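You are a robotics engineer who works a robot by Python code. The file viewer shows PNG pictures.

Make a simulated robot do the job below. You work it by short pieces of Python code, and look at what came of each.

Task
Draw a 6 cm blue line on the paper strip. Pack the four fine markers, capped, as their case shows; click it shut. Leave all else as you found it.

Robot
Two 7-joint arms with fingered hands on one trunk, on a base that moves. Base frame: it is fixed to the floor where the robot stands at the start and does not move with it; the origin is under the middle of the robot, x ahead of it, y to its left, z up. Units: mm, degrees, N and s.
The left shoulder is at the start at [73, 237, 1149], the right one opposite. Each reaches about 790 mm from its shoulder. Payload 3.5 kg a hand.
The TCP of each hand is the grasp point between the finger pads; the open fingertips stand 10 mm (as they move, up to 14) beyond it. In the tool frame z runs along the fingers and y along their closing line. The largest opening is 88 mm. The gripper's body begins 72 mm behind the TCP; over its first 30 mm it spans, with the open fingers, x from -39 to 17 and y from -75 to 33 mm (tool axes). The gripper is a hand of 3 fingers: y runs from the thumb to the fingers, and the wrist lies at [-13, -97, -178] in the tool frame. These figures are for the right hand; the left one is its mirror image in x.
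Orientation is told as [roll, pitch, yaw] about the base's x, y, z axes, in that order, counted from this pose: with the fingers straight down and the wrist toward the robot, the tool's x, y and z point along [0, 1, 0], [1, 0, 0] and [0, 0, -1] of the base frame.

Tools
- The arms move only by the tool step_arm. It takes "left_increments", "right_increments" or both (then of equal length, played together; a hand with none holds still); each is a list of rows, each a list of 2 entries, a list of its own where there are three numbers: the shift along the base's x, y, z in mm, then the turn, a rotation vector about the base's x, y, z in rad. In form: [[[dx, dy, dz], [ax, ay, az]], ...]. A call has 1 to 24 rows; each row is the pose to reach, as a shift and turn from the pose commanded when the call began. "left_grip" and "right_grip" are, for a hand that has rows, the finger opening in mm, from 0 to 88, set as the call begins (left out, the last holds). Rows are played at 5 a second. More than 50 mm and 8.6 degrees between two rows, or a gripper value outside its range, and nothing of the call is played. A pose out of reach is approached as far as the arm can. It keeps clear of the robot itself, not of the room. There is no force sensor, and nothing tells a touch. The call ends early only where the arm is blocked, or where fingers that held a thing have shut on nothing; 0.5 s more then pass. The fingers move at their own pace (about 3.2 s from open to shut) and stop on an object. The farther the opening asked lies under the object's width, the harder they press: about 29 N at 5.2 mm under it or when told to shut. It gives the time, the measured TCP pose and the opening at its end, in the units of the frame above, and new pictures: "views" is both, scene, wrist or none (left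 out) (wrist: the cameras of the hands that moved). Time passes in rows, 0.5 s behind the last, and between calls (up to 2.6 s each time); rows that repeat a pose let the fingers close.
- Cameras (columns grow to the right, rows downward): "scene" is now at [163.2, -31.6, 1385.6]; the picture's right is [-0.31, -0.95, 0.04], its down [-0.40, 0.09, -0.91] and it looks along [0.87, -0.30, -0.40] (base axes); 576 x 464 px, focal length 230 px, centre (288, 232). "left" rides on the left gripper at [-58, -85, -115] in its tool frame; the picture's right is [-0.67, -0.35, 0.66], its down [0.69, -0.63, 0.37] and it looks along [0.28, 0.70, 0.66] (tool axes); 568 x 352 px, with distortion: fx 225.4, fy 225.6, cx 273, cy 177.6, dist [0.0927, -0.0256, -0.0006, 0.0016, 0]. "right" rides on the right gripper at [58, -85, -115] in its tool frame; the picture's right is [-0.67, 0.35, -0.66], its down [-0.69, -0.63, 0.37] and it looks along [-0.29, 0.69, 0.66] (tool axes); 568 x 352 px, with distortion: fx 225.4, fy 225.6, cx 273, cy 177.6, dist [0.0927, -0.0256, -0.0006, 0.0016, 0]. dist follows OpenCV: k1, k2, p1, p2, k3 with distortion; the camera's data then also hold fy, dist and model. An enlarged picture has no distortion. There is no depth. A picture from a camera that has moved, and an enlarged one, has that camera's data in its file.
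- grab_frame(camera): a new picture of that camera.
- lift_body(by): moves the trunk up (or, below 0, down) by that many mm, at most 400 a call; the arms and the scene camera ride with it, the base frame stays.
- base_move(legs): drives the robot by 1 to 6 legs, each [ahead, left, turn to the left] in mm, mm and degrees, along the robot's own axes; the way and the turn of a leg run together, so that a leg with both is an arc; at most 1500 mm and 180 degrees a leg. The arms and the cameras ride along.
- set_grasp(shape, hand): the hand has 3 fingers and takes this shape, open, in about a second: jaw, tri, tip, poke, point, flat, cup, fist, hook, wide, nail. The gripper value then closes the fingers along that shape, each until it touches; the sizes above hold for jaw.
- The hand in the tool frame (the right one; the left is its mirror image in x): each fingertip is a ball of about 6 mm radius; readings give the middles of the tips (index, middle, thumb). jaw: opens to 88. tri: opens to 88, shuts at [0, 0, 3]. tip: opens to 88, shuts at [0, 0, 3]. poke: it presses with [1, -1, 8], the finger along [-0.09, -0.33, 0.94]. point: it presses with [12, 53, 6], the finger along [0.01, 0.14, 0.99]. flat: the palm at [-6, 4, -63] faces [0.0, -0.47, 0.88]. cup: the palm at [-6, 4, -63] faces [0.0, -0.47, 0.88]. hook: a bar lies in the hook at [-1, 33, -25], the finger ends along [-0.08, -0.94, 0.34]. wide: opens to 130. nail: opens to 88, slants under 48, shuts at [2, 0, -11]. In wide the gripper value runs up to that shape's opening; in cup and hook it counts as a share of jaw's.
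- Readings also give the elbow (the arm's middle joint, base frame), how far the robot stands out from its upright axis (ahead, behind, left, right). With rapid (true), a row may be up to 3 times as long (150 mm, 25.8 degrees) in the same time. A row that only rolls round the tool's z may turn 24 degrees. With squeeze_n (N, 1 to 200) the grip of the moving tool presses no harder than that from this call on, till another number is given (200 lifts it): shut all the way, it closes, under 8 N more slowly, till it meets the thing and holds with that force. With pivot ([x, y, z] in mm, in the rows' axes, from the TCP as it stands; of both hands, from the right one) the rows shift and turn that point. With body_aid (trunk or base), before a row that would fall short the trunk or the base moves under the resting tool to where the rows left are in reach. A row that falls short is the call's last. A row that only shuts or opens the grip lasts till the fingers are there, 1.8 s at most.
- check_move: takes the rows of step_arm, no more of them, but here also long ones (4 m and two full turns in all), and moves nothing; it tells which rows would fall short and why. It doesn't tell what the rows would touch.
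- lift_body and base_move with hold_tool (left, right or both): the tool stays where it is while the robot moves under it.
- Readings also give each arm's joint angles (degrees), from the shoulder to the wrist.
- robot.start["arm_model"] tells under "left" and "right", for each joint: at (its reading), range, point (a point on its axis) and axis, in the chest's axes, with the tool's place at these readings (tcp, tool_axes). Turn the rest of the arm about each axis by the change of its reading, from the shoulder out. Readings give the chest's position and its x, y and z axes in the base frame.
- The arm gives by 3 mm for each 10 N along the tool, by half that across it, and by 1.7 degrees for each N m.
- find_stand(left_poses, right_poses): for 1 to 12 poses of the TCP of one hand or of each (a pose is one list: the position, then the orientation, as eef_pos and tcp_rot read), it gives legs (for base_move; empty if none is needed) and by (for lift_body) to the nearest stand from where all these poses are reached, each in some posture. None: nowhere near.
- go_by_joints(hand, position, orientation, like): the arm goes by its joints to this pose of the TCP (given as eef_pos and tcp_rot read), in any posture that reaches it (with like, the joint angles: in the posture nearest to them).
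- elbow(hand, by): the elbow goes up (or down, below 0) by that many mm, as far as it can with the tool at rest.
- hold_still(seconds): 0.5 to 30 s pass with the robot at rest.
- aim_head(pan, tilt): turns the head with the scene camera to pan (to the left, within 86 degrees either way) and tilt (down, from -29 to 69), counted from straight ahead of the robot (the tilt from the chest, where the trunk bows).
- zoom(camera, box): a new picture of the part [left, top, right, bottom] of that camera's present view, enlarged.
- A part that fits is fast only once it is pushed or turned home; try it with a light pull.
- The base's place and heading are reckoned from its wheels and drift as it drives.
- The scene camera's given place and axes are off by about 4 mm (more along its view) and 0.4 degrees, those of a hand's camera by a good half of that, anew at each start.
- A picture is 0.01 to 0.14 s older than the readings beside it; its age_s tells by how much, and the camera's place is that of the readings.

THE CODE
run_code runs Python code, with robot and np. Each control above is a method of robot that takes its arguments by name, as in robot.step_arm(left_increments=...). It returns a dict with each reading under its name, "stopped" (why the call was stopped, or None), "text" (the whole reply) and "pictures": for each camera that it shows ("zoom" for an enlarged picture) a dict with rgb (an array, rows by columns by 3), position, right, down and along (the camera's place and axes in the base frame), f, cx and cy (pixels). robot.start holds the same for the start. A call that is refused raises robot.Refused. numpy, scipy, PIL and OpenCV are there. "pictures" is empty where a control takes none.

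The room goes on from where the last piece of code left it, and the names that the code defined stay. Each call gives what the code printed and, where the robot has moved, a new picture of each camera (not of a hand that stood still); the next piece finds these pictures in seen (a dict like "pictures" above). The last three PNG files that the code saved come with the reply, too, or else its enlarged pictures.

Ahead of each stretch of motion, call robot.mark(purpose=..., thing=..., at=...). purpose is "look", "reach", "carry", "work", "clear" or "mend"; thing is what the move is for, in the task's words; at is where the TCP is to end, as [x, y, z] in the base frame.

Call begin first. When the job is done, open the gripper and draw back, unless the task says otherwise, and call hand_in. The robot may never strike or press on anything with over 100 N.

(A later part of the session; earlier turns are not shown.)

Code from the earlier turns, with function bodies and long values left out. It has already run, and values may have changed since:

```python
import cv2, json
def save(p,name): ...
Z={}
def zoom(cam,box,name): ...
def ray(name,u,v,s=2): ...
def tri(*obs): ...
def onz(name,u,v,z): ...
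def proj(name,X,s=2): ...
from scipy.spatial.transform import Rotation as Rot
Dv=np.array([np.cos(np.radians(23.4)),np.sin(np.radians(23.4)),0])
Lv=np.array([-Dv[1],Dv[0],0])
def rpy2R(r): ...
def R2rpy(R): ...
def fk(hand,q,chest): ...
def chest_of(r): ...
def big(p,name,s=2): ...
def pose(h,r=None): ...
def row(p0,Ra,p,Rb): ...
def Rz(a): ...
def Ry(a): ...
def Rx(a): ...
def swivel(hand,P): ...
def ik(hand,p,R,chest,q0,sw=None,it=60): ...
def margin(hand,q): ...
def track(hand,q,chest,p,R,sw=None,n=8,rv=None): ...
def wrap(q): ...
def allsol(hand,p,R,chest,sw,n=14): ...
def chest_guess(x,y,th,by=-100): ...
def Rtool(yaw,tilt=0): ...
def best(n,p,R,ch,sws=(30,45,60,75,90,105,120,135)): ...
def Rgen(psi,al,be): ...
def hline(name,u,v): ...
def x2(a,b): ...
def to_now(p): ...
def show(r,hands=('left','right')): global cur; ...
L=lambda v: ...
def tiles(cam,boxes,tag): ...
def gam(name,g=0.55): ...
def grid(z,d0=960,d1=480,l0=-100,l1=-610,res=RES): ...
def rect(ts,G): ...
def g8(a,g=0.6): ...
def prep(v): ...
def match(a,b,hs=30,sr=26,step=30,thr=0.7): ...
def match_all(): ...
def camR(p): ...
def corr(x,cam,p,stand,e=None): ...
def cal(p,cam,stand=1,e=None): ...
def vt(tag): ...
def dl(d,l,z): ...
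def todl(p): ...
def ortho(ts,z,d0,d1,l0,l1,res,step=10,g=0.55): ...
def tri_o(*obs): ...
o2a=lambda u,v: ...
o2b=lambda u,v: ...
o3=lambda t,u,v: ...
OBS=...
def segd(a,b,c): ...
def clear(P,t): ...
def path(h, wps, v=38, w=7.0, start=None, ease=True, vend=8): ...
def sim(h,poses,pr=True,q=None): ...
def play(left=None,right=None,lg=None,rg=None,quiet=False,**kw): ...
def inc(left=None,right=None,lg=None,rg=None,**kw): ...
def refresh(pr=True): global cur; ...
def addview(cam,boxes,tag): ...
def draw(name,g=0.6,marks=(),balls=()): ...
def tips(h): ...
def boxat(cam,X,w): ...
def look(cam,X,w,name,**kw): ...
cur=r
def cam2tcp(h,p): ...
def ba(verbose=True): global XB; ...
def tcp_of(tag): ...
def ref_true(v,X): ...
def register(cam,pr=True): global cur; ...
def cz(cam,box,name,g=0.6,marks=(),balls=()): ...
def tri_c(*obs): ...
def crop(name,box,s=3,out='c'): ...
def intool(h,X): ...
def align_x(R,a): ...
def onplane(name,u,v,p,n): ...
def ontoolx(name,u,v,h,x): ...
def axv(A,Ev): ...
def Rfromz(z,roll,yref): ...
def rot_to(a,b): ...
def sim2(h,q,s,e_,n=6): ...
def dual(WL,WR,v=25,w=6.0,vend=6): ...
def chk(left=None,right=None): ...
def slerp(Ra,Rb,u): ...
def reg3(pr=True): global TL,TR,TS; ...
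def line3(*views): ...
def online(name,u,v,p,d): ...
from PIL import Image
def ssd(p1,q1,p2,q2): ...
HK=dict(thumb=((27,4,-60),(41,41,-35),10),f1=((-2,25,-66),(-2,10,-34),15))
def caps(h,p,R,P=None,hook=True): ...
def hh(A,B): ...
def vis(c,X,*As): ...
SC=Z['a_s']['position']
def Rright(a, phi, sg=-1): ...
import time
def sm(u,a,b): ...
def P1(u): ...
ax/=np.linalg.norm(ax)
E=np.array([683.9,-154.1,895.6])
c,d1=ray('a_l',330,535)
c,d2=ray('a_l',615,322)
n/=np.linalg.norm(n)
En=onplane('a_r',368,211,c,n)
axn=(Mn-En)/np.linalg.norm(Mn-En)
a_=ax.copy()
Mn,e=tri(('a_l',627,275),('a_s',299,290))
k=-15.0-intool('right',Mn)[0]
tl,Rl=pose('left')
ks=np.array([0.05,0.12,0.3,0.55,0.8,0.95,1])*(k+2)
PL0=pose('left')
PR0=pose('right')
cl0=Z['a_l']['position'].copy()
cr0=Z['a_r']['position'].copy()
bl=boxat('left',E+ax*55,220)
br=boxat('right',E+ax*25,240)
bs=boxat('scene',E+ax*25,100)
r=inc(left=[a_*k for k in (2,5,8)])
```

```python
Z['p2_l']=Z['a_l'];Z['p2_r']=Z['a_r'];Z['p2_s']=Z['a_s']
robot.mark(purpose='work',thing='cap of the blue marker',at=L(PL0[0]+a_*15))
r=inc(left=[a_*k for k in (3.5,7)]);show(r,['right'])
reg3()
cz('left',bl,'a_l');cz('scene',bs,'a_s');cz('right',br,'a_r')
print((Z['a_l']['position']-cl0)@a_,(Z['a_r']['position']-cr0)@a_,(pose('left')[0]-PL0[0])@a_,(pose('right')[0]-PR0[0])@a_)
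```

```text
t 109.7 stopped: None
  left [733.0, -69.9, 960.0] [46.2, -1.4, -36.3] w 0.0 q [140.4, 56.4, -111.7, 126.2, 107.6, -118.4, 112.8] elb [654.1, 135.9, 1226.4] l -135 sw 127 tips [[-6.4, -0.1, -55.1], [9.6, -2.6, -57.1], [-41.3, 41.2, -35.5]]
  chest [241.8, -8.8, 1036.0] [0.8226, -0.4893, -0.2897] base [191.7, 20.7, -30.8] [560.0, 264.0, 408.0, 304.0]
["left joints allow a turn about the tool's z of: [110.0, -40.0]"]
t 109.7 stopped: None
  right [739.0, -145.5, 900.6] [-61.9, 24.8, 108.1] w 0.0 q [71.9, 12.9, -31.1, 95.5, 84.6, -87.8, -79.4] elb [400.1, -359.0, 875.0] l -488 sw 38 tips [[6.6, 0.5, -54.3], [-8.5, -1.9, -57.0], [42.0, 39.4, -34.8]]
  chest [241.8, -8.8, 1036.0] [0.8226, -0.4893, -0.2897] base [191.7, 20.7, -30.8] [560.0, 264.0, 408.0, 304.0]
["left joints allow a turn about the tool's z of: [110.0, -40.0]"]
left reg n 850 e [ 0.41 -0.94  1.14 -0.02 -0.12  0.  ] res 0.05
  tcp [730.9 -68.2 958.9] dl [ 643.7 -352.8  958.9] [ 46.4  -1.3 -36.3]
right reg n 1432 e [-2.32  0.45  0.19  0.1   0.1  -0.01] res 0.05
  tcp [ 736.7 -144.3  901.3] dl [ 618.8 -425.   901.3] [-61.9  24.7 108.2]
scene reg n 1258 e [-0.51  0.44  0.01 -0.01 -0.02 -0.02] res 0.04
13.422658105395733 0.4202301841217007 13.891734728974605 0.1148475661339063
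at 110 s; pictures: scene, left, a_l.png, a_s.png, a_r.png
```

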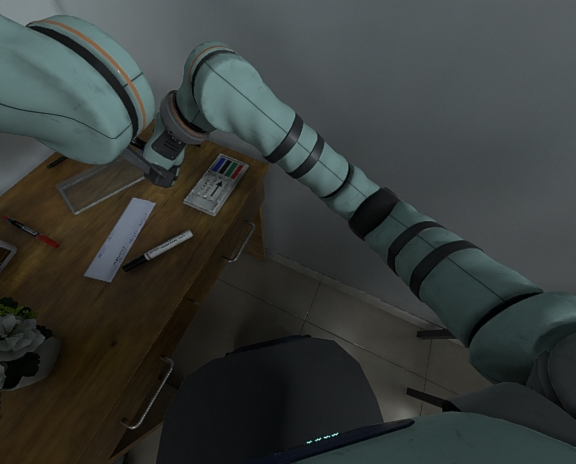

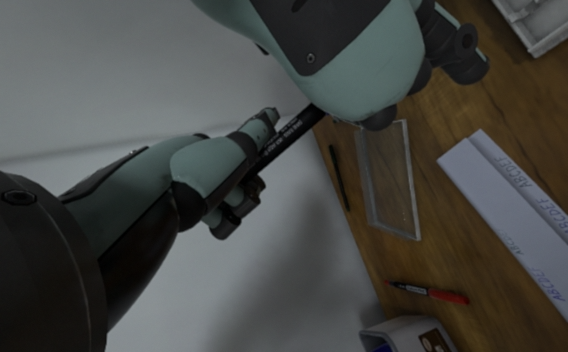

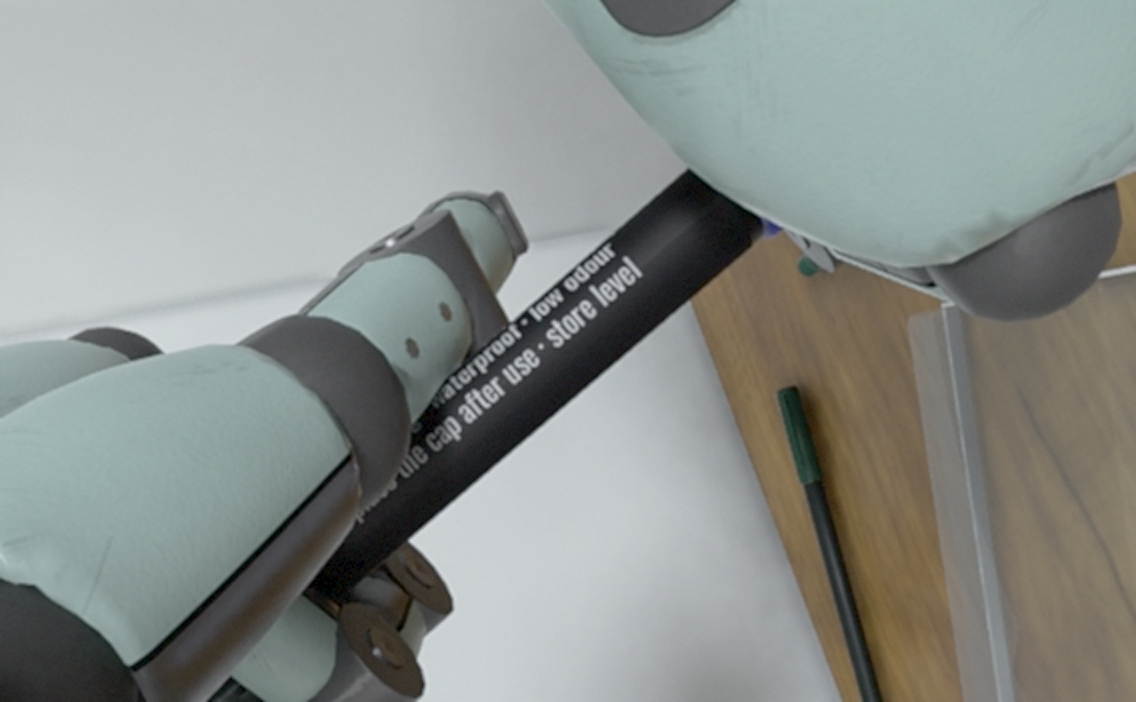

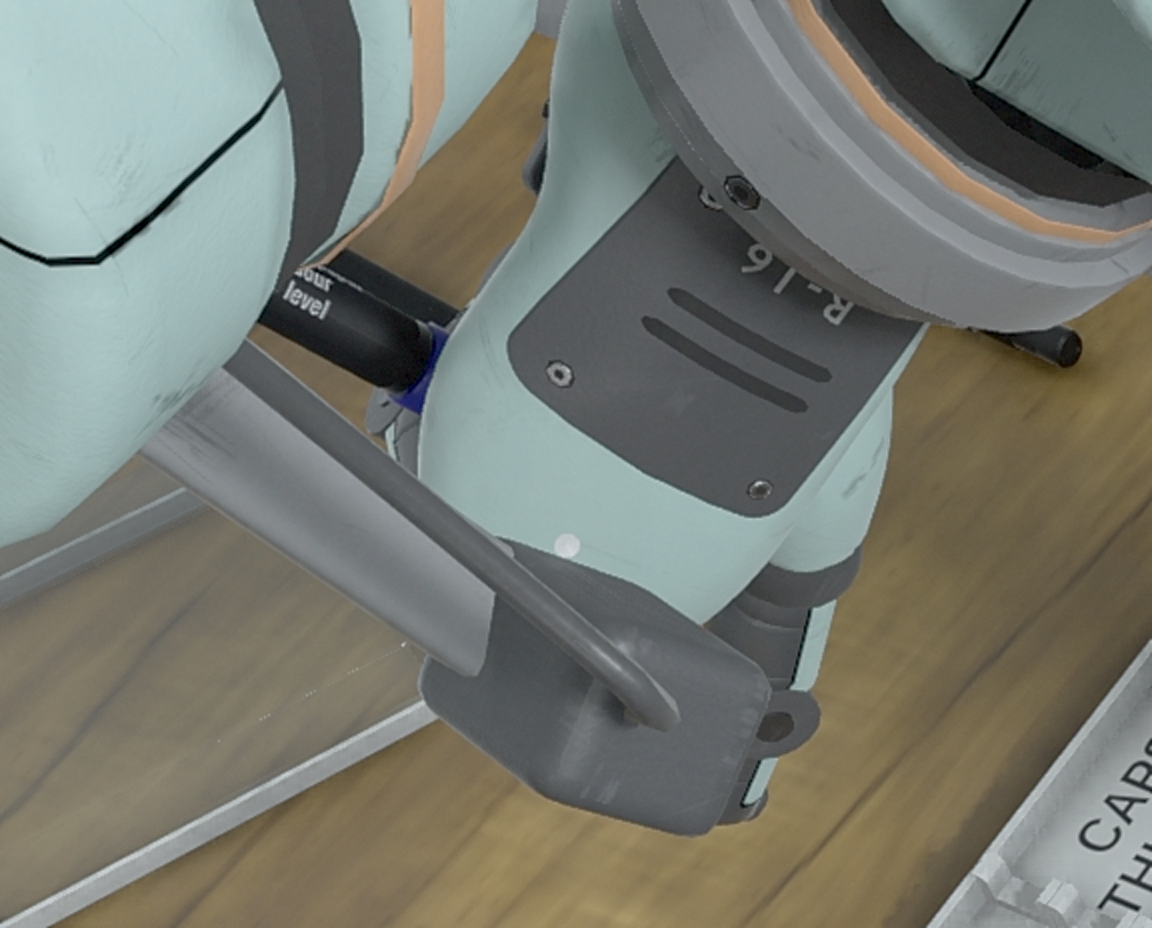

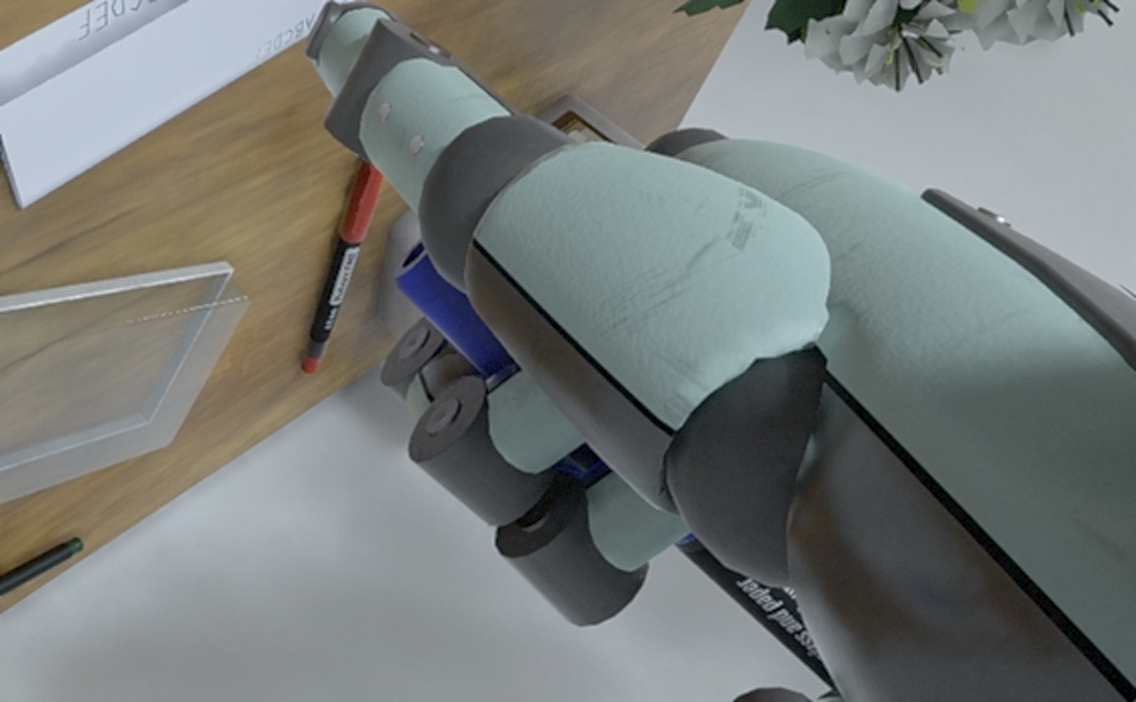

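```python
def shift(A,B,u,v,h=25,sr=14,s=2):
    f=lambda I:cv2.resize(cv2.cvtColor(g8(I,0.6),cv2.COLOR_RGB2GRAY),None,fx=s,fy=s,interpolation=cv2.INTER_CUBIC).astype(np.float32)
    a,b=f(A),f(B);t=a[v-h:v+h,u-h:u+h];w=b[v-h-sr:v+h+sr,u-h-sr:u+h+sr];m=cv2.matchTemplate(w,t,cv2.TM_CCOEFF_NORMED);j,i=np.unravel_index(m.argmax(),m.shape)
    sub=lambda x,y,z:0.5*(x-z)/(x-2*y+z)
    try:return np.round([i-sr+sub(*m[j,i-1:i+2]),j-sr+sub(*m[j-1:j+2,i]),m.max()],2).tolist()
    except:return [i-sr,j-sr,m.max()]
for n in ('p2_l','a_l'):print(n,'DIP idx',shift(Z['pre_l']['rgb'],Z[n]['rgb'],380,650),'PIP idx',shift(Z['pre_l']['rgb'],Z[n]['rgb'],428,585,h=20),'thumb base',shift(Z['pre_l']['rgb'],Z[n]['rgb'],320,440,h=35))
for n in ('p2_s','a_s'):print(n,'right palm',shift(Z['pre_s']['rgb'],Z[n]['rgb'],764,489),shift(Z['pre_s']['rgb'],Z[n]['rgb'],565,374),'desk',shift(Z['pre_s']['rgb'],Z[n]['rgb'],1068,348))
old=np.array(Image.open('full_l.png'));im=robot.grab_frame(camera='left')['pictures']['left']['rgb'];new=np.array(Image.fromarray(np.asarray(im).astype('uint8')).resize((1136,704),Image.LANCZOS))
print('mid DIP',shift(old,new,450,462,h=25,s=1),'idx DIP',shift(old,new,500,412,h=22,s=1),'palm',shift(old,new,260,310,h=25,s=1))
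tl,Rl=pose('left')
look('left',tl+Rl@np.array([0,5,-47]),130,'b_l',g=0.45);look('right',tl+Rl@np.array([-10,5,-47]),150,'b_r',g=0.45)
```

```text
p2_l DIP idx [0.18, -0.17, 0.98] PIP idx [-0.11, 0.2, 1.0] thumb base [-0.14, -0.03, 1.0]
a_l DIP idx [0.14, -0.13, 0.98] PIP idx [-0.28, 0.4, 1.0] thumb base [2.35, -1.54, 1.0]
p2_s right palm [-9.75, -3.59, 0.93] [-11.5, -4.08, 0.91] desk [0.18, -1.01, 0.88]
a_s right palm [-3.97, -0.05, 0.93] [-4.65, -0.41, 0.95] desk [-0.04, -0.69, 0.98]
mid DIP [-0.46, 0.24, 1.0] idx DIP [0.17, -0.11, 1.0] palm [0.02, 0.01, 0.99]
at 110 s; pictures: b_l.png, b_r.png
```

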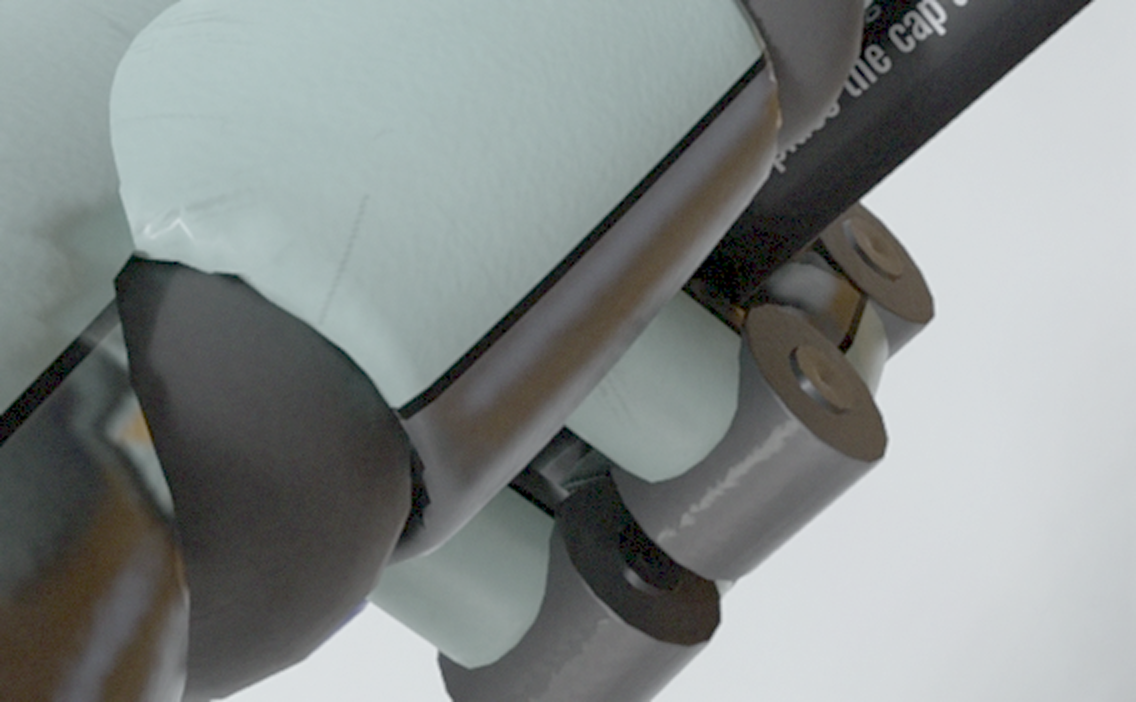

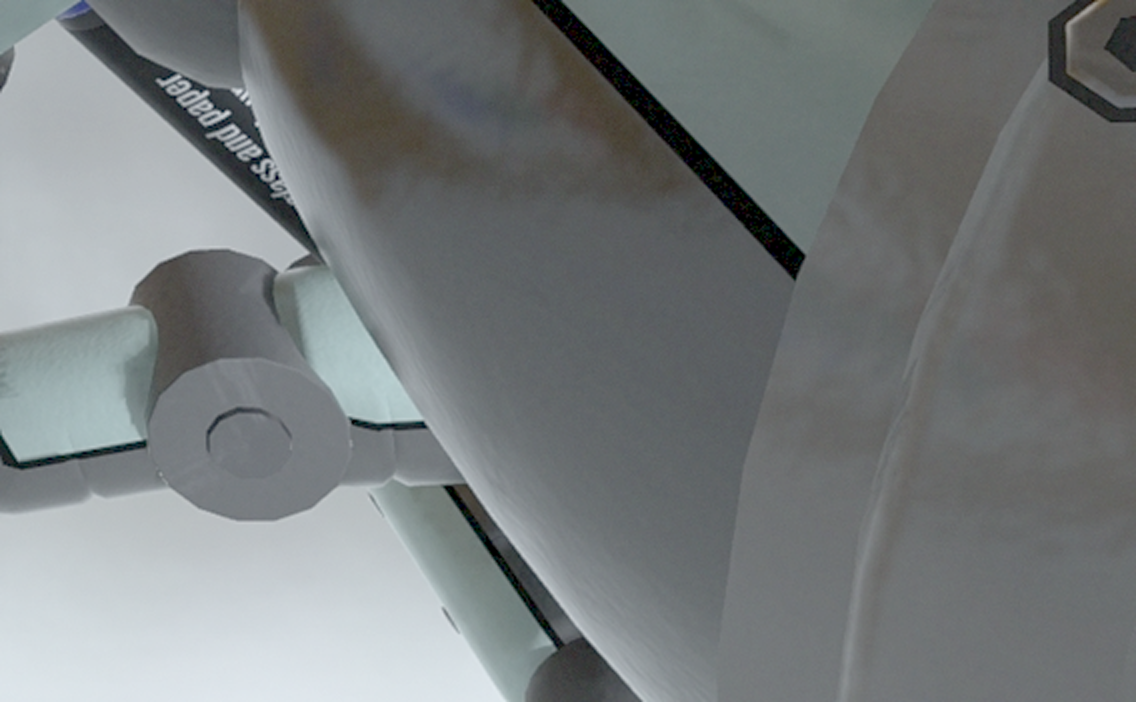

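```python
tl,Rl=pose('left');tr_,Rr=pose('right')
RL=np.array([2,6.5,-48.5]);RR=np.array([-1.5,8,-46.5])
gl=tl+Rl@RL;gr=tr_+Rr@RR;a2=(gl-gr)/np.linalg.norm(gl-gr);print(a2.round(3).tolist(),np.linalg.norm(gl-gr))
HK['thumb']=((27,4,-60),(41,41,-35),10)
kt=np.array([-0.17,0.3,-0.94]);kt/=np.linalg.norm(kt)
def cant(k,deg):
    R=Rl@cv2.Rodrigues(kt*np.radians(deg))[0];return gl+a2*k-R@RL,R
for k,dg in ((0,0),(-8,0),(-8,12),(-8,-12),(0,12)):
    p,R=cant(k,dg);A=caps('left',p,R);B=caps('right',tr_,Rr)
    o=sorted((round(ssd(a[0],a[1],b[0],b[1])-a[2]-b[2]),i,j) for i,a in A.items() for j,b in B.items())
    print(k,dg,'marker at thumb',R.T@(gl+a2*k-a2*30-p),o[:5])
```

```text
[0.252, 0.474, 0.844] 88.64132697944011
0 0 marker at thumb [-27.4   8.2 -42.6] [(22, 'thumb', 'palm'), (24, 'thenar', 'palm'), (25, 'thumb', 'f1'), (27, 'thenar', 'flange'), (28, 'thumb', 'flange')]
-8 0 marker at thumb [-27.4   8.2 -42.6] [(15, 'thumb', 'palm'), (16, 'thenar', 'palm'), (18, 'thumb', 'f1'), (22, 'thenar', 'flange'), (23, 'thumb', 'flange')]
-8 12 marker at thumb [-27.4   2.3 -44.5] [(13, 'wrist', 'wrist'), (15, 'thenar', 'palm'), (16, 'thumb', 'palm'), (18, 'flange', 'flange'), (20, 'flange', 'wrist')]
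-8 -12 marker at thumb [-26.   14.1 -40.9] [(9, 'thumb', 'f1'), (12, 'thumb', 'palm'), (19, 'thenar', 'palm'), (23, 'thenar', 'flange'), (24, 'thumb', 'flange')]
0 12 marker at thumb [-27.4   2.3 -44.5] [(18, 'wrist', 'wrist'), (23, 'thenar', 'palm'), (24, 'thumb', 'palm'), (25, 'cam', 'wrist'), (25, 'flange', 'flange')]
at 110 s; pictures: none, as the robot has not moved
```

```python
kt=np.array([-0.19,0.12,-0.97]);kt/=np.linalg.norm(kt)
Z['p3_l']=Z['a_l'];Z['p3_r']=Z['a_r'];Z['p3_s']=Z['a_s']
robot.mark(purpose='mend',thing='blue marker',at=L(cant(-10,12)[0]))
r=play(left=[cant(-4,0),cant(-8,0),cant(-10,2),cant(-10,7),cant(-10,12)]);show(r,['right'])
reg3()
cz('left',bl,'a_l');cz('scene',bs,'a_s');cz('right',br,'a_r')
print('right palm',shift(Z['pre_s']['rgb'],Z['a_s']['rgb'],764,489),(Z['a_r']['position']-cr0))
print('DIP idx',shift(Z['pre_l']['rgb'],Z['a_l']['rgb'],380,650),'PIP idx',shift(Z['pre_l']['rgb'],Z['a_l']['rgb'],428,585,h=20))
print(pose('left')[0]-cant(-10,12)[0],R2rpy(cant(-10,12)[1]))
```

```text
t 111.1 stopped: None
  left [731.9, -76.5, 950.8] [46.8, -11.5, -30.1] w 0.0 q [143.6, 48.3, -118.8, 125.7, 108.7, -122.3, 131.7] elb [639.2, 97.3, 1235.3] l -165 sw 135 tips [[-7.3, -0.6, -54.9], [8.9, -1.4, -56.3], [-37.9, 42.5, -35.4]]
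  chest [241.7, -8.9, 1036.0] [0.8226, -0.4893, -0.2896] base [191.7, 20.7, -30.8] [569.0, 264.0, 367.0, 304.0]
["left joints allow a turn about the tool's z of: [130.0, -30.0]"]
t 111.1 stopped: None
  right [739.0, -145.9, 900.5] [-62.1, 24.7, 108.2] w 0.0 q [71.8, 12.9, -31.0, 95.5, 84.7, -87.6, -79.8] elb [400.1, -359.0, 875.0] l -488 sw 38 tips [[5.8, -0.4, -53.7], [-8.5, -1.9, -57.0], [42.8, 39.8, -33.8]]
  chest [241.7, -8.9, 1036.0] [0.8226, -0.4893, -0.2896] base [191.7, 20.7, -30.8] [569.0, 264.0, 367.0, 304.0]
["left joints allow a turn about the tool's z of: [130.0, -30.0]"]
left reg n 538 e [ 0.36  1.09  0.34 -0.1   0.2  -0.01] res 0.05
  tcp [730.4 -74.9 950.5] dl [ 640.6 -358.8  950.5] [ 46.7 -11.3 -30.1]
right reg n 1437 e [-3.21  1.85 -0.06  0.06 -0.02 -0.1 ] res 0.05
  tcp [ 736.7 -145.1  901.1] dl [ 618.4 -425.7  901.1] [-62.1  24.7 108.2]
scene reg n 1152 e [-0.75  0.03  0.08  0.01 -0.02 -0.02] res 0.04
right palm [np.int64(2), np.int64(-14), np.float32(0.32884124)] [ 0.  -0.6 -0.5]
DIP idx [-2.71, 3.06, 0.61] PIP idx [0.85, 3.21, 0.98]
[ 0.  -0.8  0.1] [ 47.2 -11.4 -29.9]
at 111 s; pictures: scene, left, a_l.png, a_s.png, a_r.png
```

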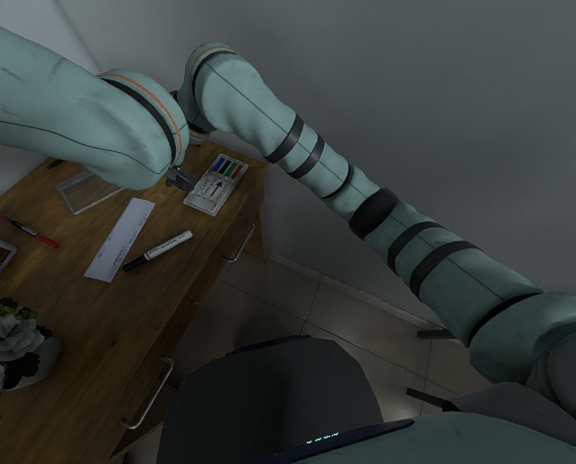

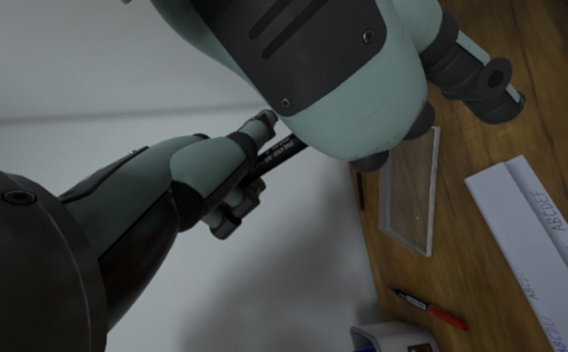

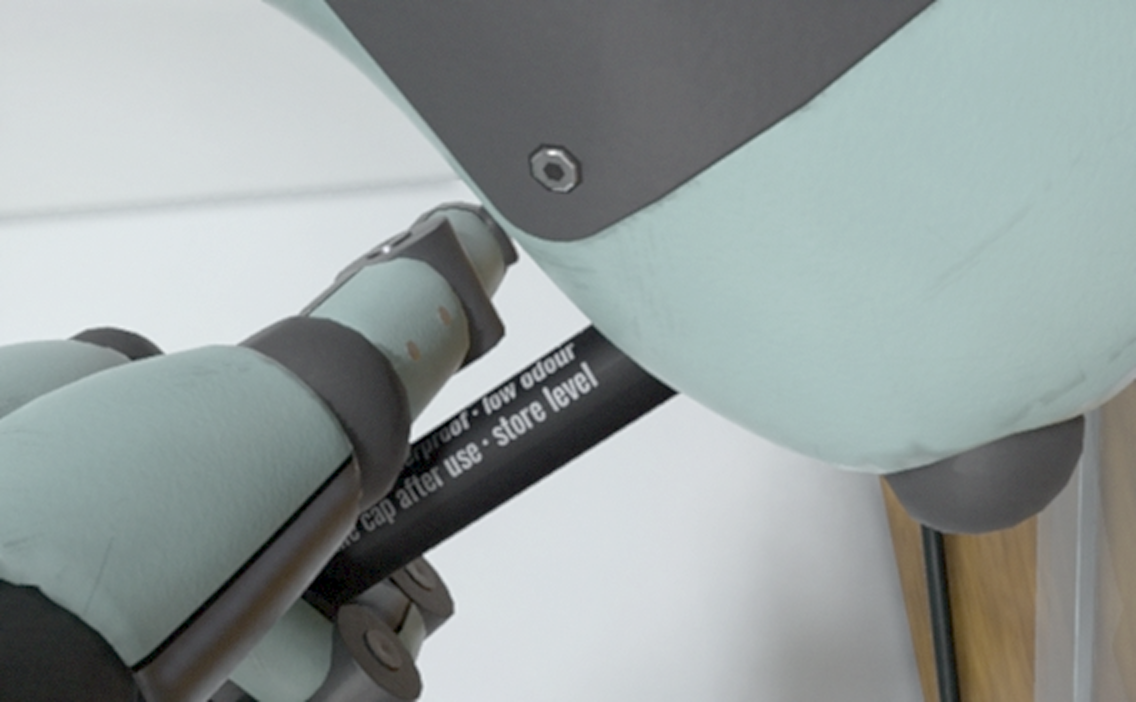

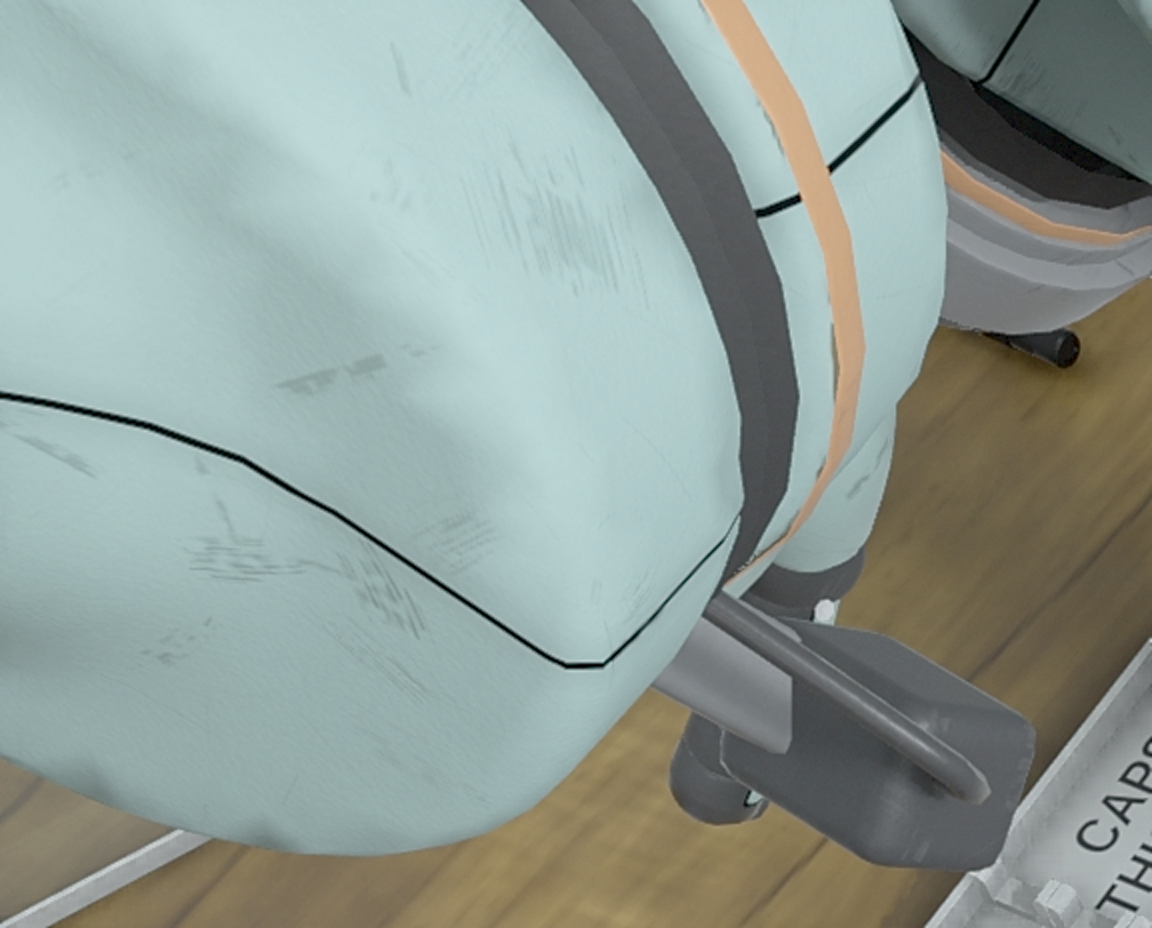

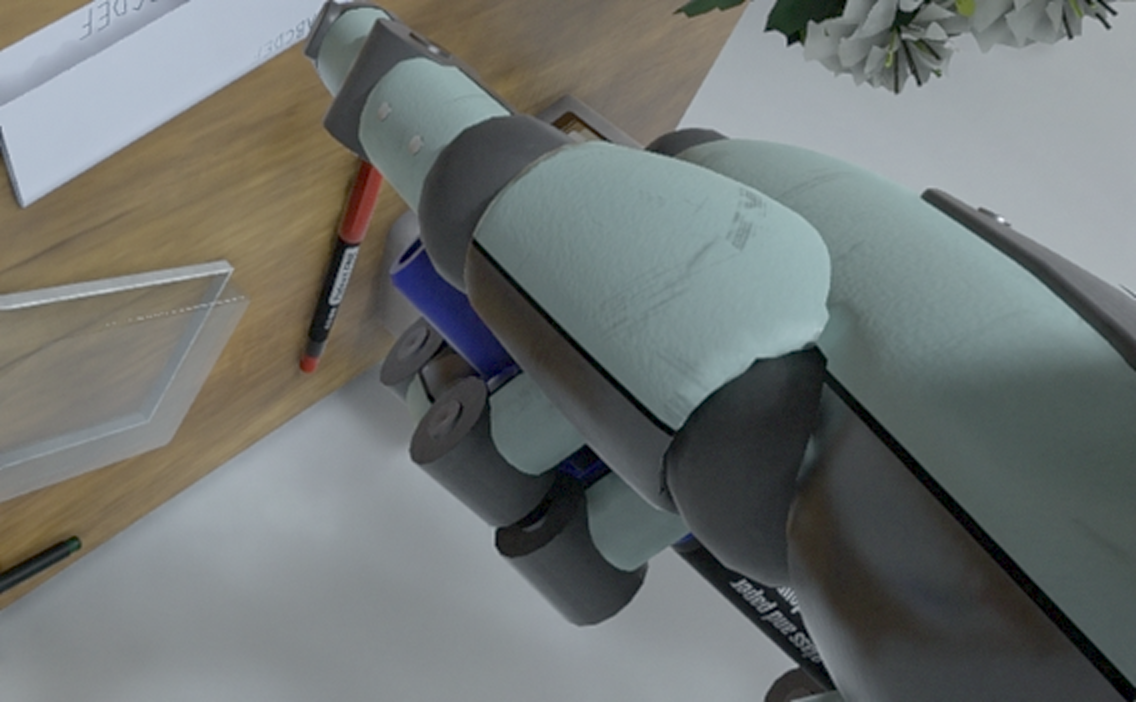

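```python
Z['p4_l']=Z['a_l'];Z['p4_r']=Z['a_r'];Z['p4_s']=Z['a_s'];cl1=Z['a_l']['position'].copy();cr1=Z['a_r']['position'].copy()
robot.mark(purpose='work',thing='cap of the blue marker',at=L(cant(2,12)[0]))
r=inc(left=[a2*k for k in (3,7.5,12)]);show(r,['right'])
reg3()
cz('left',bl,'a_l');cz('scene',bs,'a_s');cz('right',br,'a_r')
print((Z['a_l']['position']-cl1)@a2,(Z['a_r']['position']-cr1)@a2,(Z['a_r']['position']-cr0)@a2)
```

```text
t 112.2 stopped: None
  left [735.2, -70.8, 961.1] [46.9, -11.6, -30.2] w 0.0 q [144.5, 50.3, -118.7, 126.3, 108.6, -122.5, 129.8] elb [644.3, 108.6, 1240.1] l -156 sw 135 tips [[-7.3, -0.6, -54.9], [8.9, -1.4, -56.3], [-33.7, 43.7, -36.2]]
  chest [241.8, -8.8, 1036.0] [0.8226, -0.4894, -0.2896] base [191.7, 20.7, -30.8] [569.0, 264.0, 376.0, 304.0]
["left joints allow a turn about the tool's z of: [130.0, -30.0]"]
t 112.2 stopped: None
  right [738.1, -146.2, 901.7] [-61.6, 24.6, 108.2] w 0.0 q [72.1, 12.9, -31.1, 95.4, 84.9, -88.0, -79.2] elb [399.8, -356.7, 875.8] l -486 sw 38 tips [[7.1, 0.0, -55.5], [-8.5, -1.9, -57.0], [42.5, 39.4, -34.9]]
  chest [241.8, -8.8, 1036.0] [0.8226, -0.4894, -0.2896] base [191.7, 20.7, -30.8] [569.0, 264.0, 376.0, 304.0]
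["left joints allow a turn about the tool's z of: [130.0, -30.0]"]
left reg n 574 e [-0.5   1.28  0.15 -0.04 -0.02  0.  ] res 0.05
  tcp [734.9 -69.  960.2] dl [ 647.  -355.2  960.2] [ 47.  -11.6 -30.2]
right reg n 1447 e [-2.09  0.96 -0.13  0.14 -0.01  0.01] res 0.05
  tcp [ 736.8 -144.3  901.4] dl [ 618.9 -425.1  901.4] [-61.8  24.6 108.2]
scene reg n 1173 e [-0.47  0.46  0.07 -0.01 -0.01 -0.01] res 0.04
11.227607851562874 1.285422320595213 0.5865656638552096
at 112 s; pictures: scene, left, a_l.png, a_s.png, a_r.png
```

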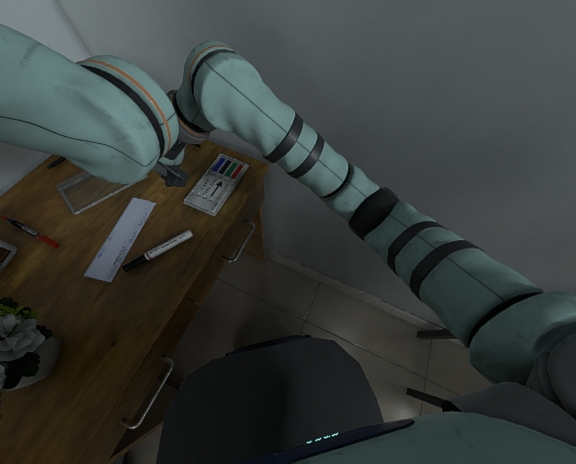

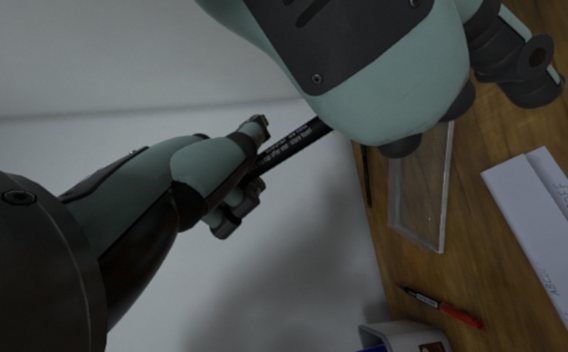

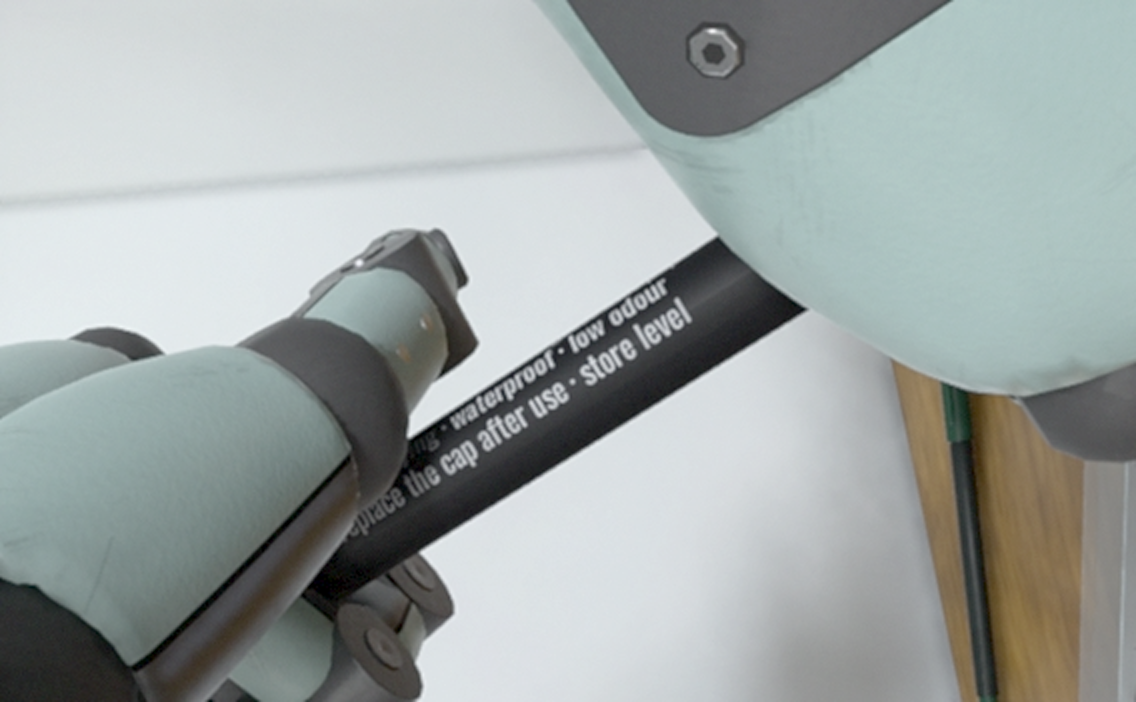

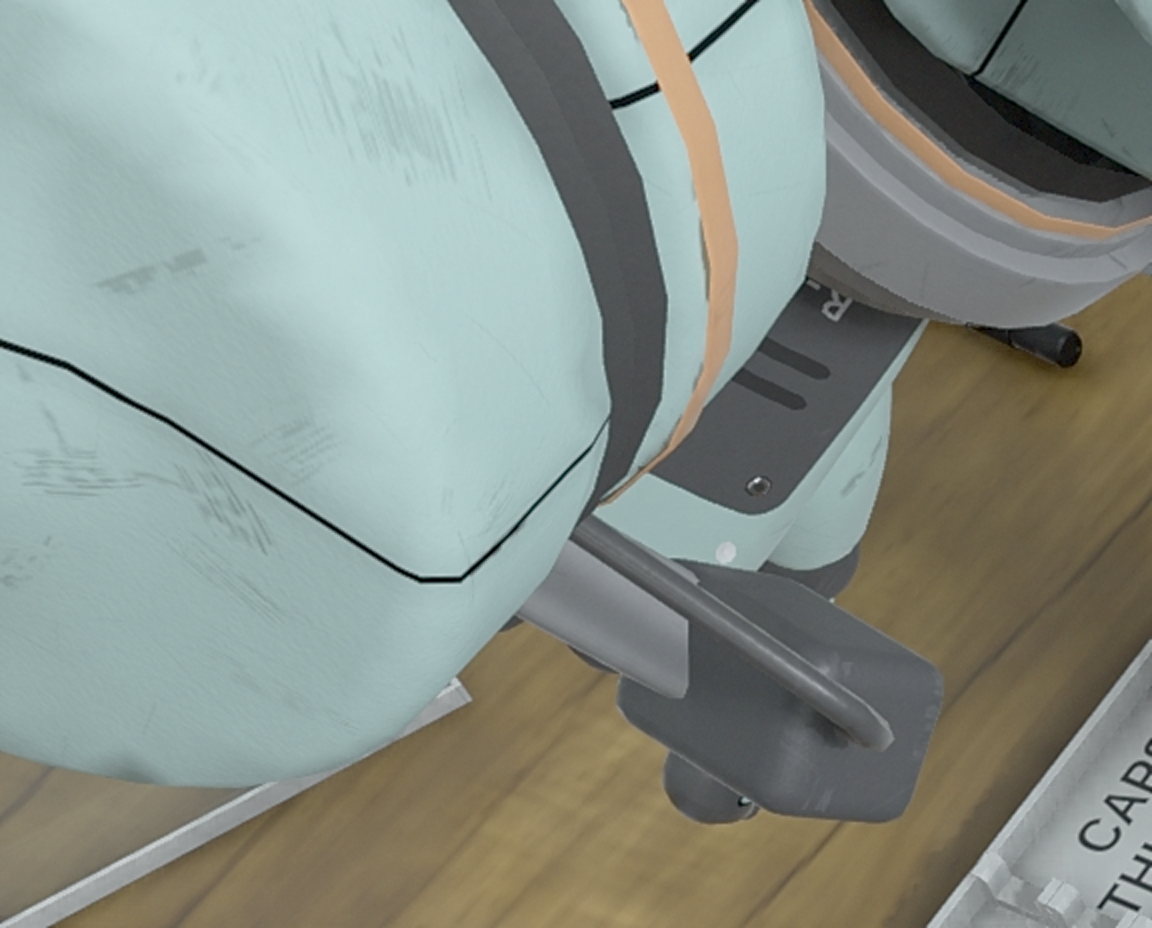

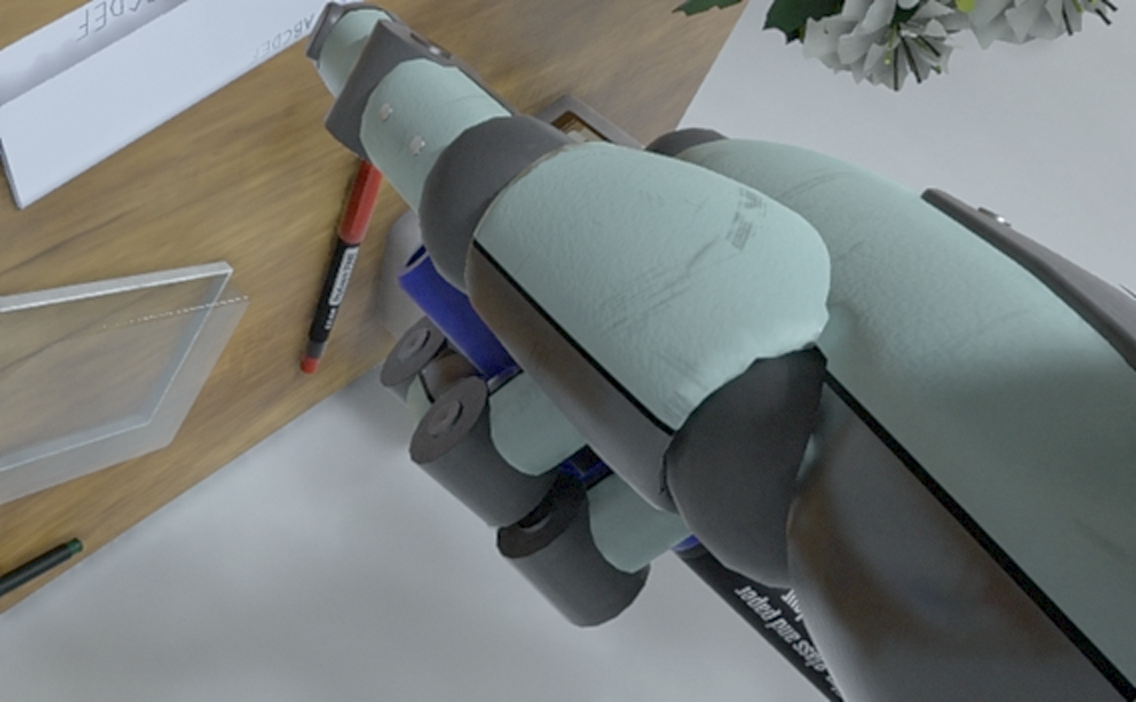

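```python
tl,Rl=pose('left');tr_,Rr=pose('right');ch=chest_of(cur);qL=np.array(cur['left_joint angles']);qR=np.array(cur['right_joint angles'])
gl=tl+Rl@RL;gr=tr_+Rr@RR;a2=(gl-gr)/np.linalg.norm(gl-gr)
E=gr-a2*29.5;print(a2.round(3).tolist(),'s at left ring',(gl-E)@a2)
def Rjaw(a,phi):
    u=np.array([-1.,0,0]);u=u-a*(u@a);u/=np.linalg.norm(u);w=cv2.Rodrigues(a*np.radians(phi))[0]@u
    wt=np.array([0,-0.47,-0.883]);wt/=np.linalg.norm(wt);A=np.c_[a,w,np.cross(a,w)];B=np.c_[[1,0,0],wt,np.cross([1,0,0],wt)];return A@B.T
B=caps('right',tr_,Rr,fk('right',qR,ch)[2])
for phi in (30,20,10,0,-10,-20,-30,-40,-60):
    R=Rjaw(a2,phi);p=E+a2*85-R@np.array([0,0,3.7])
    q,trv,o=sim2('left',qL,(tl,Rl),(p,R),6);A=caps('left',p,R,fk('left',q,ch)[2],False)
    d_=hh(A,B)
    print(phi,R2rpy(R),round(np.degrees(Rot.from_matrix(R@Rl.T).magnitude())),q.round(),round(trv),o.round(),round(d_[0]),d_[1:],[round(vis(SC,E+a2*s,A)[0]) for s in (50,85,140)])
```

```text
[0.265, 0.471, 0.841] s at left ring 119.9329259595193
30 [ 57.5  -3.6 -35. ] 14 [ 145.   37. -116.  116.  119. -126.  120.] 23 [ 20. 143. 136. 195.  44. 191.] -32 ('thenar', 'flange') [-5, -10, -17]
20 [ 58.4  -8.9 -43.5] 16 [ 145.   39. -116.  124.  109. -126.  124.] 14 [ 18. 143. 136. 229.  44. 181.] -28 ('thenar', 'flange') [-37, -39, -44]
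10 [ 60.1 -14.  -52.3] 23 [ 144.   41. -118.  131.   99. -128.  128.] 16 [ 13. 143. 135. 243.  42. 169.] -20 ('thenar', 'flange') [-38, -25, -24]
0 [ 62.7 -18.8 -61.4] 32 [ 143.   43. -121.  138.   88. -131.  133.] 27 [  6. 143. 135. 249.  39. 156.] -9 ('thenar', 'flange') [-19, -10, 5]
-10 [ 66.2 -23.1 -71.1] 41 [ 141.   45. -126.  143.   75. -134.  136.] 41 [  1. 142. 135. 254.  36. 143.] -1 ('palm', 'flange') [-11, -7, 32]
-20 [ 70.5 -26.8 -81.3] 51 [ 139.   47. -132.  146.   60. -137.  138.] 59 [ -2. 124. 135. 259.  33. 129.] 8 ('palm', 'flange') [-11, -7, 37]
-30 [ 75.7 -29.7 -92.2] 60 [ 139.   48. -141.  147.   43. -138.  140.] 78 [ -3.  89. 135. 262.  32. 116.] 12 ('thenar', 'palm') [-8, -4, 38]
-40 [  81.5  -31.7 -103.6] 70 [ 139.   47. -151.  146.   28. -140.  144.] 97 [ -4.  55. 135. 266.  30. 102.] 13 ('thenar', 'palm') [3, 4, 41]
-60 [  94.2  -32.5 -127.2] 90 [ 136.   46. -165.  138.    4. -147.  154.] 127 [-18.   5. 135. 273.  23.  79.] 17 ('thenar', 'palm') [26, 25, 52]
at 112 s; pictures: none, as the robot has not moved
```

```python
t0=time.time()
aR=Rr.T@a2;ER=Rr.T@(E-tr_);print(aR,ER,OBS)
NIB=dl(673,-320,753);NT=np.array([-72,0,3.7])
res=[]
for az in (30,45,60,75,90,110):
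 for el in (35,47,57,70):
  a=axv(az,el)
  for dphi in (0,15,30,45,60):
   R2=cv2.Rodrigues(a*np.radians(dphi))[0]@rot_to(a2,a)@Rr
   for dd,dl_,dz in [(0,0,0),(0,0,-40),(40,0,-20),(40,30,-20),(-30,0,-40),(0,30,-40)]:
    g=gr+Dv*dd+Lv*dl_+np.array([0,0,dz]);p2=g-R2@RR
    q2,tr2,o2=sim2('right',qR,(tr_,Rr),(p2,R2),3)
    if o2[0]<12 or o2[3]<20 or o2[5]<15:continue
    B=caps('right',p2,R2,fk('right',q2,ch)[2]);E_=g-a*29.5
    for phi in (-40,-25,-10,5,20,35,50):
        R=Rjaw(a,phi);p=E_+a*87-R@np.array([0,0,3.7])
        if hh(caps('left',p,R,None,False),B)[0]<9:continue
        q,trv,o=sim2('left',qL,(tl,Rl),(p,R),3)
        if o[0]<6 or o[1]<20:continue
        A=caps('left',p,R,fk('left',q,ch)[2],False)
        q3,tr3,o3=sim2('left',q,(p,R),(NIB-R@NT,R),3);A3=caps('left',NIB-R@NT,R,fk('left',q3,ch)[2],False)
        res.append((round(trv+tr2),az,el,dphi,(dd,dl_,dz),phi,round(o[0]),round(o2[0]),round(o2[3]),[round(vis(SC,E_+a*s,A,B)[0]) for s in (52,87,140)],'draw',o3[[0,1,5]].round().tolist(),round(hh(A3,B)[0])))
res.sort(key=lambda r:r[0]);print(len(res),time.time()-t0)
for r_ in res[:20]:print(r_)
print()
for r_ in [r_ for r_ in res if min(r_[11])>8 and r_[12]>15][:20]:print(r_)
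```

```text
[-1.  -0.  -0.1] [ 27.9   8.6 -44.1] [((609, 174, 895), 40), ((570, 180, 865), 42), ((595, 140, 865), 40), ((660, 170, 860), 35), ((600, 225, 870), 40), ((812, 165, 880), 15), ((822, 171, 840), 15), ((800, 200, 815), 40), ((850, 200, 815), 40), ((780, 250, 815), 40), ((830, 270, 815), 40)]
247 17.612160205841064
(64, 45, 70, 15, (-30, 0, -40), -10, 7, 36, 61, [-13, 7, 11], 'draw', [-6.0, 11.0, 3.0], 74)
(66, 30, 70, 15, (-30, 0, -40), -10, 8, 35, 59, [-21, -1, 15], 'draw', [1.0, 17.0, 14.0], 69)
(70, 45, 57, 30, (-30, 0, -40), 5, 11, 37, 41, [-33, -17, -13], 'draw', [5.0, 31.0, 28.0], 84)
(72, 45, 70, 15, (0, 0, -40), -10, 7, 32, 61, [-19, 4, 23], 'draw', [-2.0, 9.0, 3.0], 53)
(72, 60, 70, 15, (-30, 0, -40), -10, 8, 36, 62, [-8, 3, -1], 'draw', [-15.0, 13.0, -9.0], 77)
(73, 30, 70, 30, (0, 30, -40), 5, 12, 29, 60, [-28, -24, -16], 'draw', [9.0, 68.0, 22.0], 17)
(73, 45, 70, 30, (0, 30, -40), 5, 10, 30, 62, [-24, -20, -17], 'draw', [4.0, 62.0, 14.0], 20)
(74, 30, 70, 15, (0, 0, 0), -10, 7, 33, 59, [-26, -13, 22], 'draw', [2.0, 13.0, 14.0], 47)
(75, 60, 57, 30, (0, 0, 0), 5, 9, 34, 46, [-28, -17, -8], 'draw', [1.0, 26.0, 11.0], 81)
(75, 60, 70, 15, (0, 0, -40), -10, 7, 32, 62, [-13, 11, 13], 'draw', [-10.0, 12.0, -9.0], 58)
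(76, 30, 70, 15, (0, 0, -40), -10, 8, 32, 59, [-22, -5, 24], 'draw', [4.0, 15.0, 14.0], 46)
(76, 60, 57, 30, (-30, 0, -40), 5, 11, 37, 46, [-22, -15, -19], 'draw', [-4.0, 28.0, 11.0], 86)
(78, 30, 57, 30, (-30, 0, -40), 5, 14, 36, 35, [-48, -29, -20], 'draw', [7.0, 47.0, 43.0], 77)
(78, 45, 70, 30, (0, 0, 0), 5, 16, 32, 32, [-34, -28, -20], 'draw', [6.0, 61.0, 14.0], 50)
(78, 45, 70, 30, (-30, 0, -40), 5, 17, 35, 32, [-36, -33, -29], 'draw', [3.0, 63.0, 14.0], 60)
(78, 60, 70, 30, (0, 0, 0), 5, 15, 33, 34, [-28, -26, -21], 'draw', [-1.0, 61.0, 3.0], 52)
(79, 30, 70, 30, (-30, 0, -40), 5, 18, 34, 30, [-42, -37, -28], 'draw', [10.0, 68.0, 22.0], 56)
(80, 30, 57, 30, (0, 30, -40), 5, 8, 31, 65, [-32, -32, -7], 'draw', [6.0, 47.0, 43.0], 36)
(80, 60, 57, 30, (0, 0, -40), 5, 10, 33, 46, [-24, -8, -10], 'draw', [-1.0, 27.0, 11.0], 68)
(82, 45, 57, 30, (0, 0, -40), 5, 11, 33, 41, [-30, -22, -6], 'draw', [5.0, 30.0, 28.0], 63)

(73, 30, 70, 30, (0, 30, -40), 5, 12, 29, 60, [-28, -24, -16], 'draw', [9.0, 68.0, 22.0], 17)
(79, 30, 70, 30, (-30, 0, -40), 5, 18, 34, 30, [-42, -37, -28], 'draw', [10.0, 68.0, 22.0], 56)
(84, 30, 70, 30, (0, 0, 0), 5, 18, 32, 30, [-43, -35, -22], 'draw', [10.0, 66.0, 22.0], 43)
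(85, 30, 70, 30, (0, 0, -40), 5, 18, 31, 30, [-38, -31, -21], 'draw', [11.0, 67.0, 22.0], 37)
(92, 45, 57, 45, (0, 30, -40), 20, 15, 26, 49, [-42, -46, -44], 'draw', [11.0, 79.0, 43.0], 27)
(94, 60, 57, 45, (0, 30, -40), 20, 14, 26, 56, [-43, -43, -44], 'draw', [9.0, 74.0, 29.0], 35)
(99, 60, 57, 45, (-30, 0, -40), 20, 18, 22, 26, [-40, -40, -40], 'draw', [9.0, 74.0, 29.0], 69)
(101, 60, 57, 45, (0, 0, 0), 20, 19, 20, 26, [-37, -40, -44], 'draw', [10.0, 73.0, 29.0], 66)
(103, 30, 70, 45, (0, 30, -40), 5, 12, 24, 40, [-28, -24, -16], 'draw', [9.0, 68.0, 22.0], 17)
(103, 60, 57, 45, (0, 0, -40), 20, 18, 23, 26, [-43, -44, -46], 'draw', [10.0, 74.0, 29.0], 58)
(112, 60, 57, 45, (40, 30, -20), 20, 13, 20, 56, [-43, -41, -37], 'draw', [10.0, 73.0, 29.0], 19)
(115, 30, 47, 45, (0, 30, -40), 20, 16, 25, 46, [-14, -30, -45], 'draw', [12.0, 76.0, 68.0], 37)
(118, 45, 47, 45, (0, 0, -40), 20, 17, 21, 26, [-35, -47, -42], 'draw', [9.0, 55.0, 53.0], 74)
(137, 30, 35, 45, (-30, 0, -40), 20, 16, 18, 20, [-2, -12, -40], 'draw', [12.0, 53.0, 77.0], 113)
(145, 30, 35, 45, (0, 30, -40), 20, 11, 22, 50, [-5, -4, -37], 'draw', [10.0, 53.0, 77.0], 73)
(150, 30, 47, 45, (40, 30, -20), 20, 17, 20, 46, [-7, -16, -38], 'draw', [13.0, 75.0, 68.0], 18)
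(156, 30, 35, 45, (0, 0, -40), 20, 17, 19, 20, [-3, -5, -37], 'draw', [13.0, 53.0, 77.0], 90)
(158, 30, 35, 45, (0, 0, 0), 20, 17, 15, 20, [-5, -5, -25], 'draw', [12.0, 52.0, 77.0], 90)
at 112 s; pictures: none, as the robot has not moved
```

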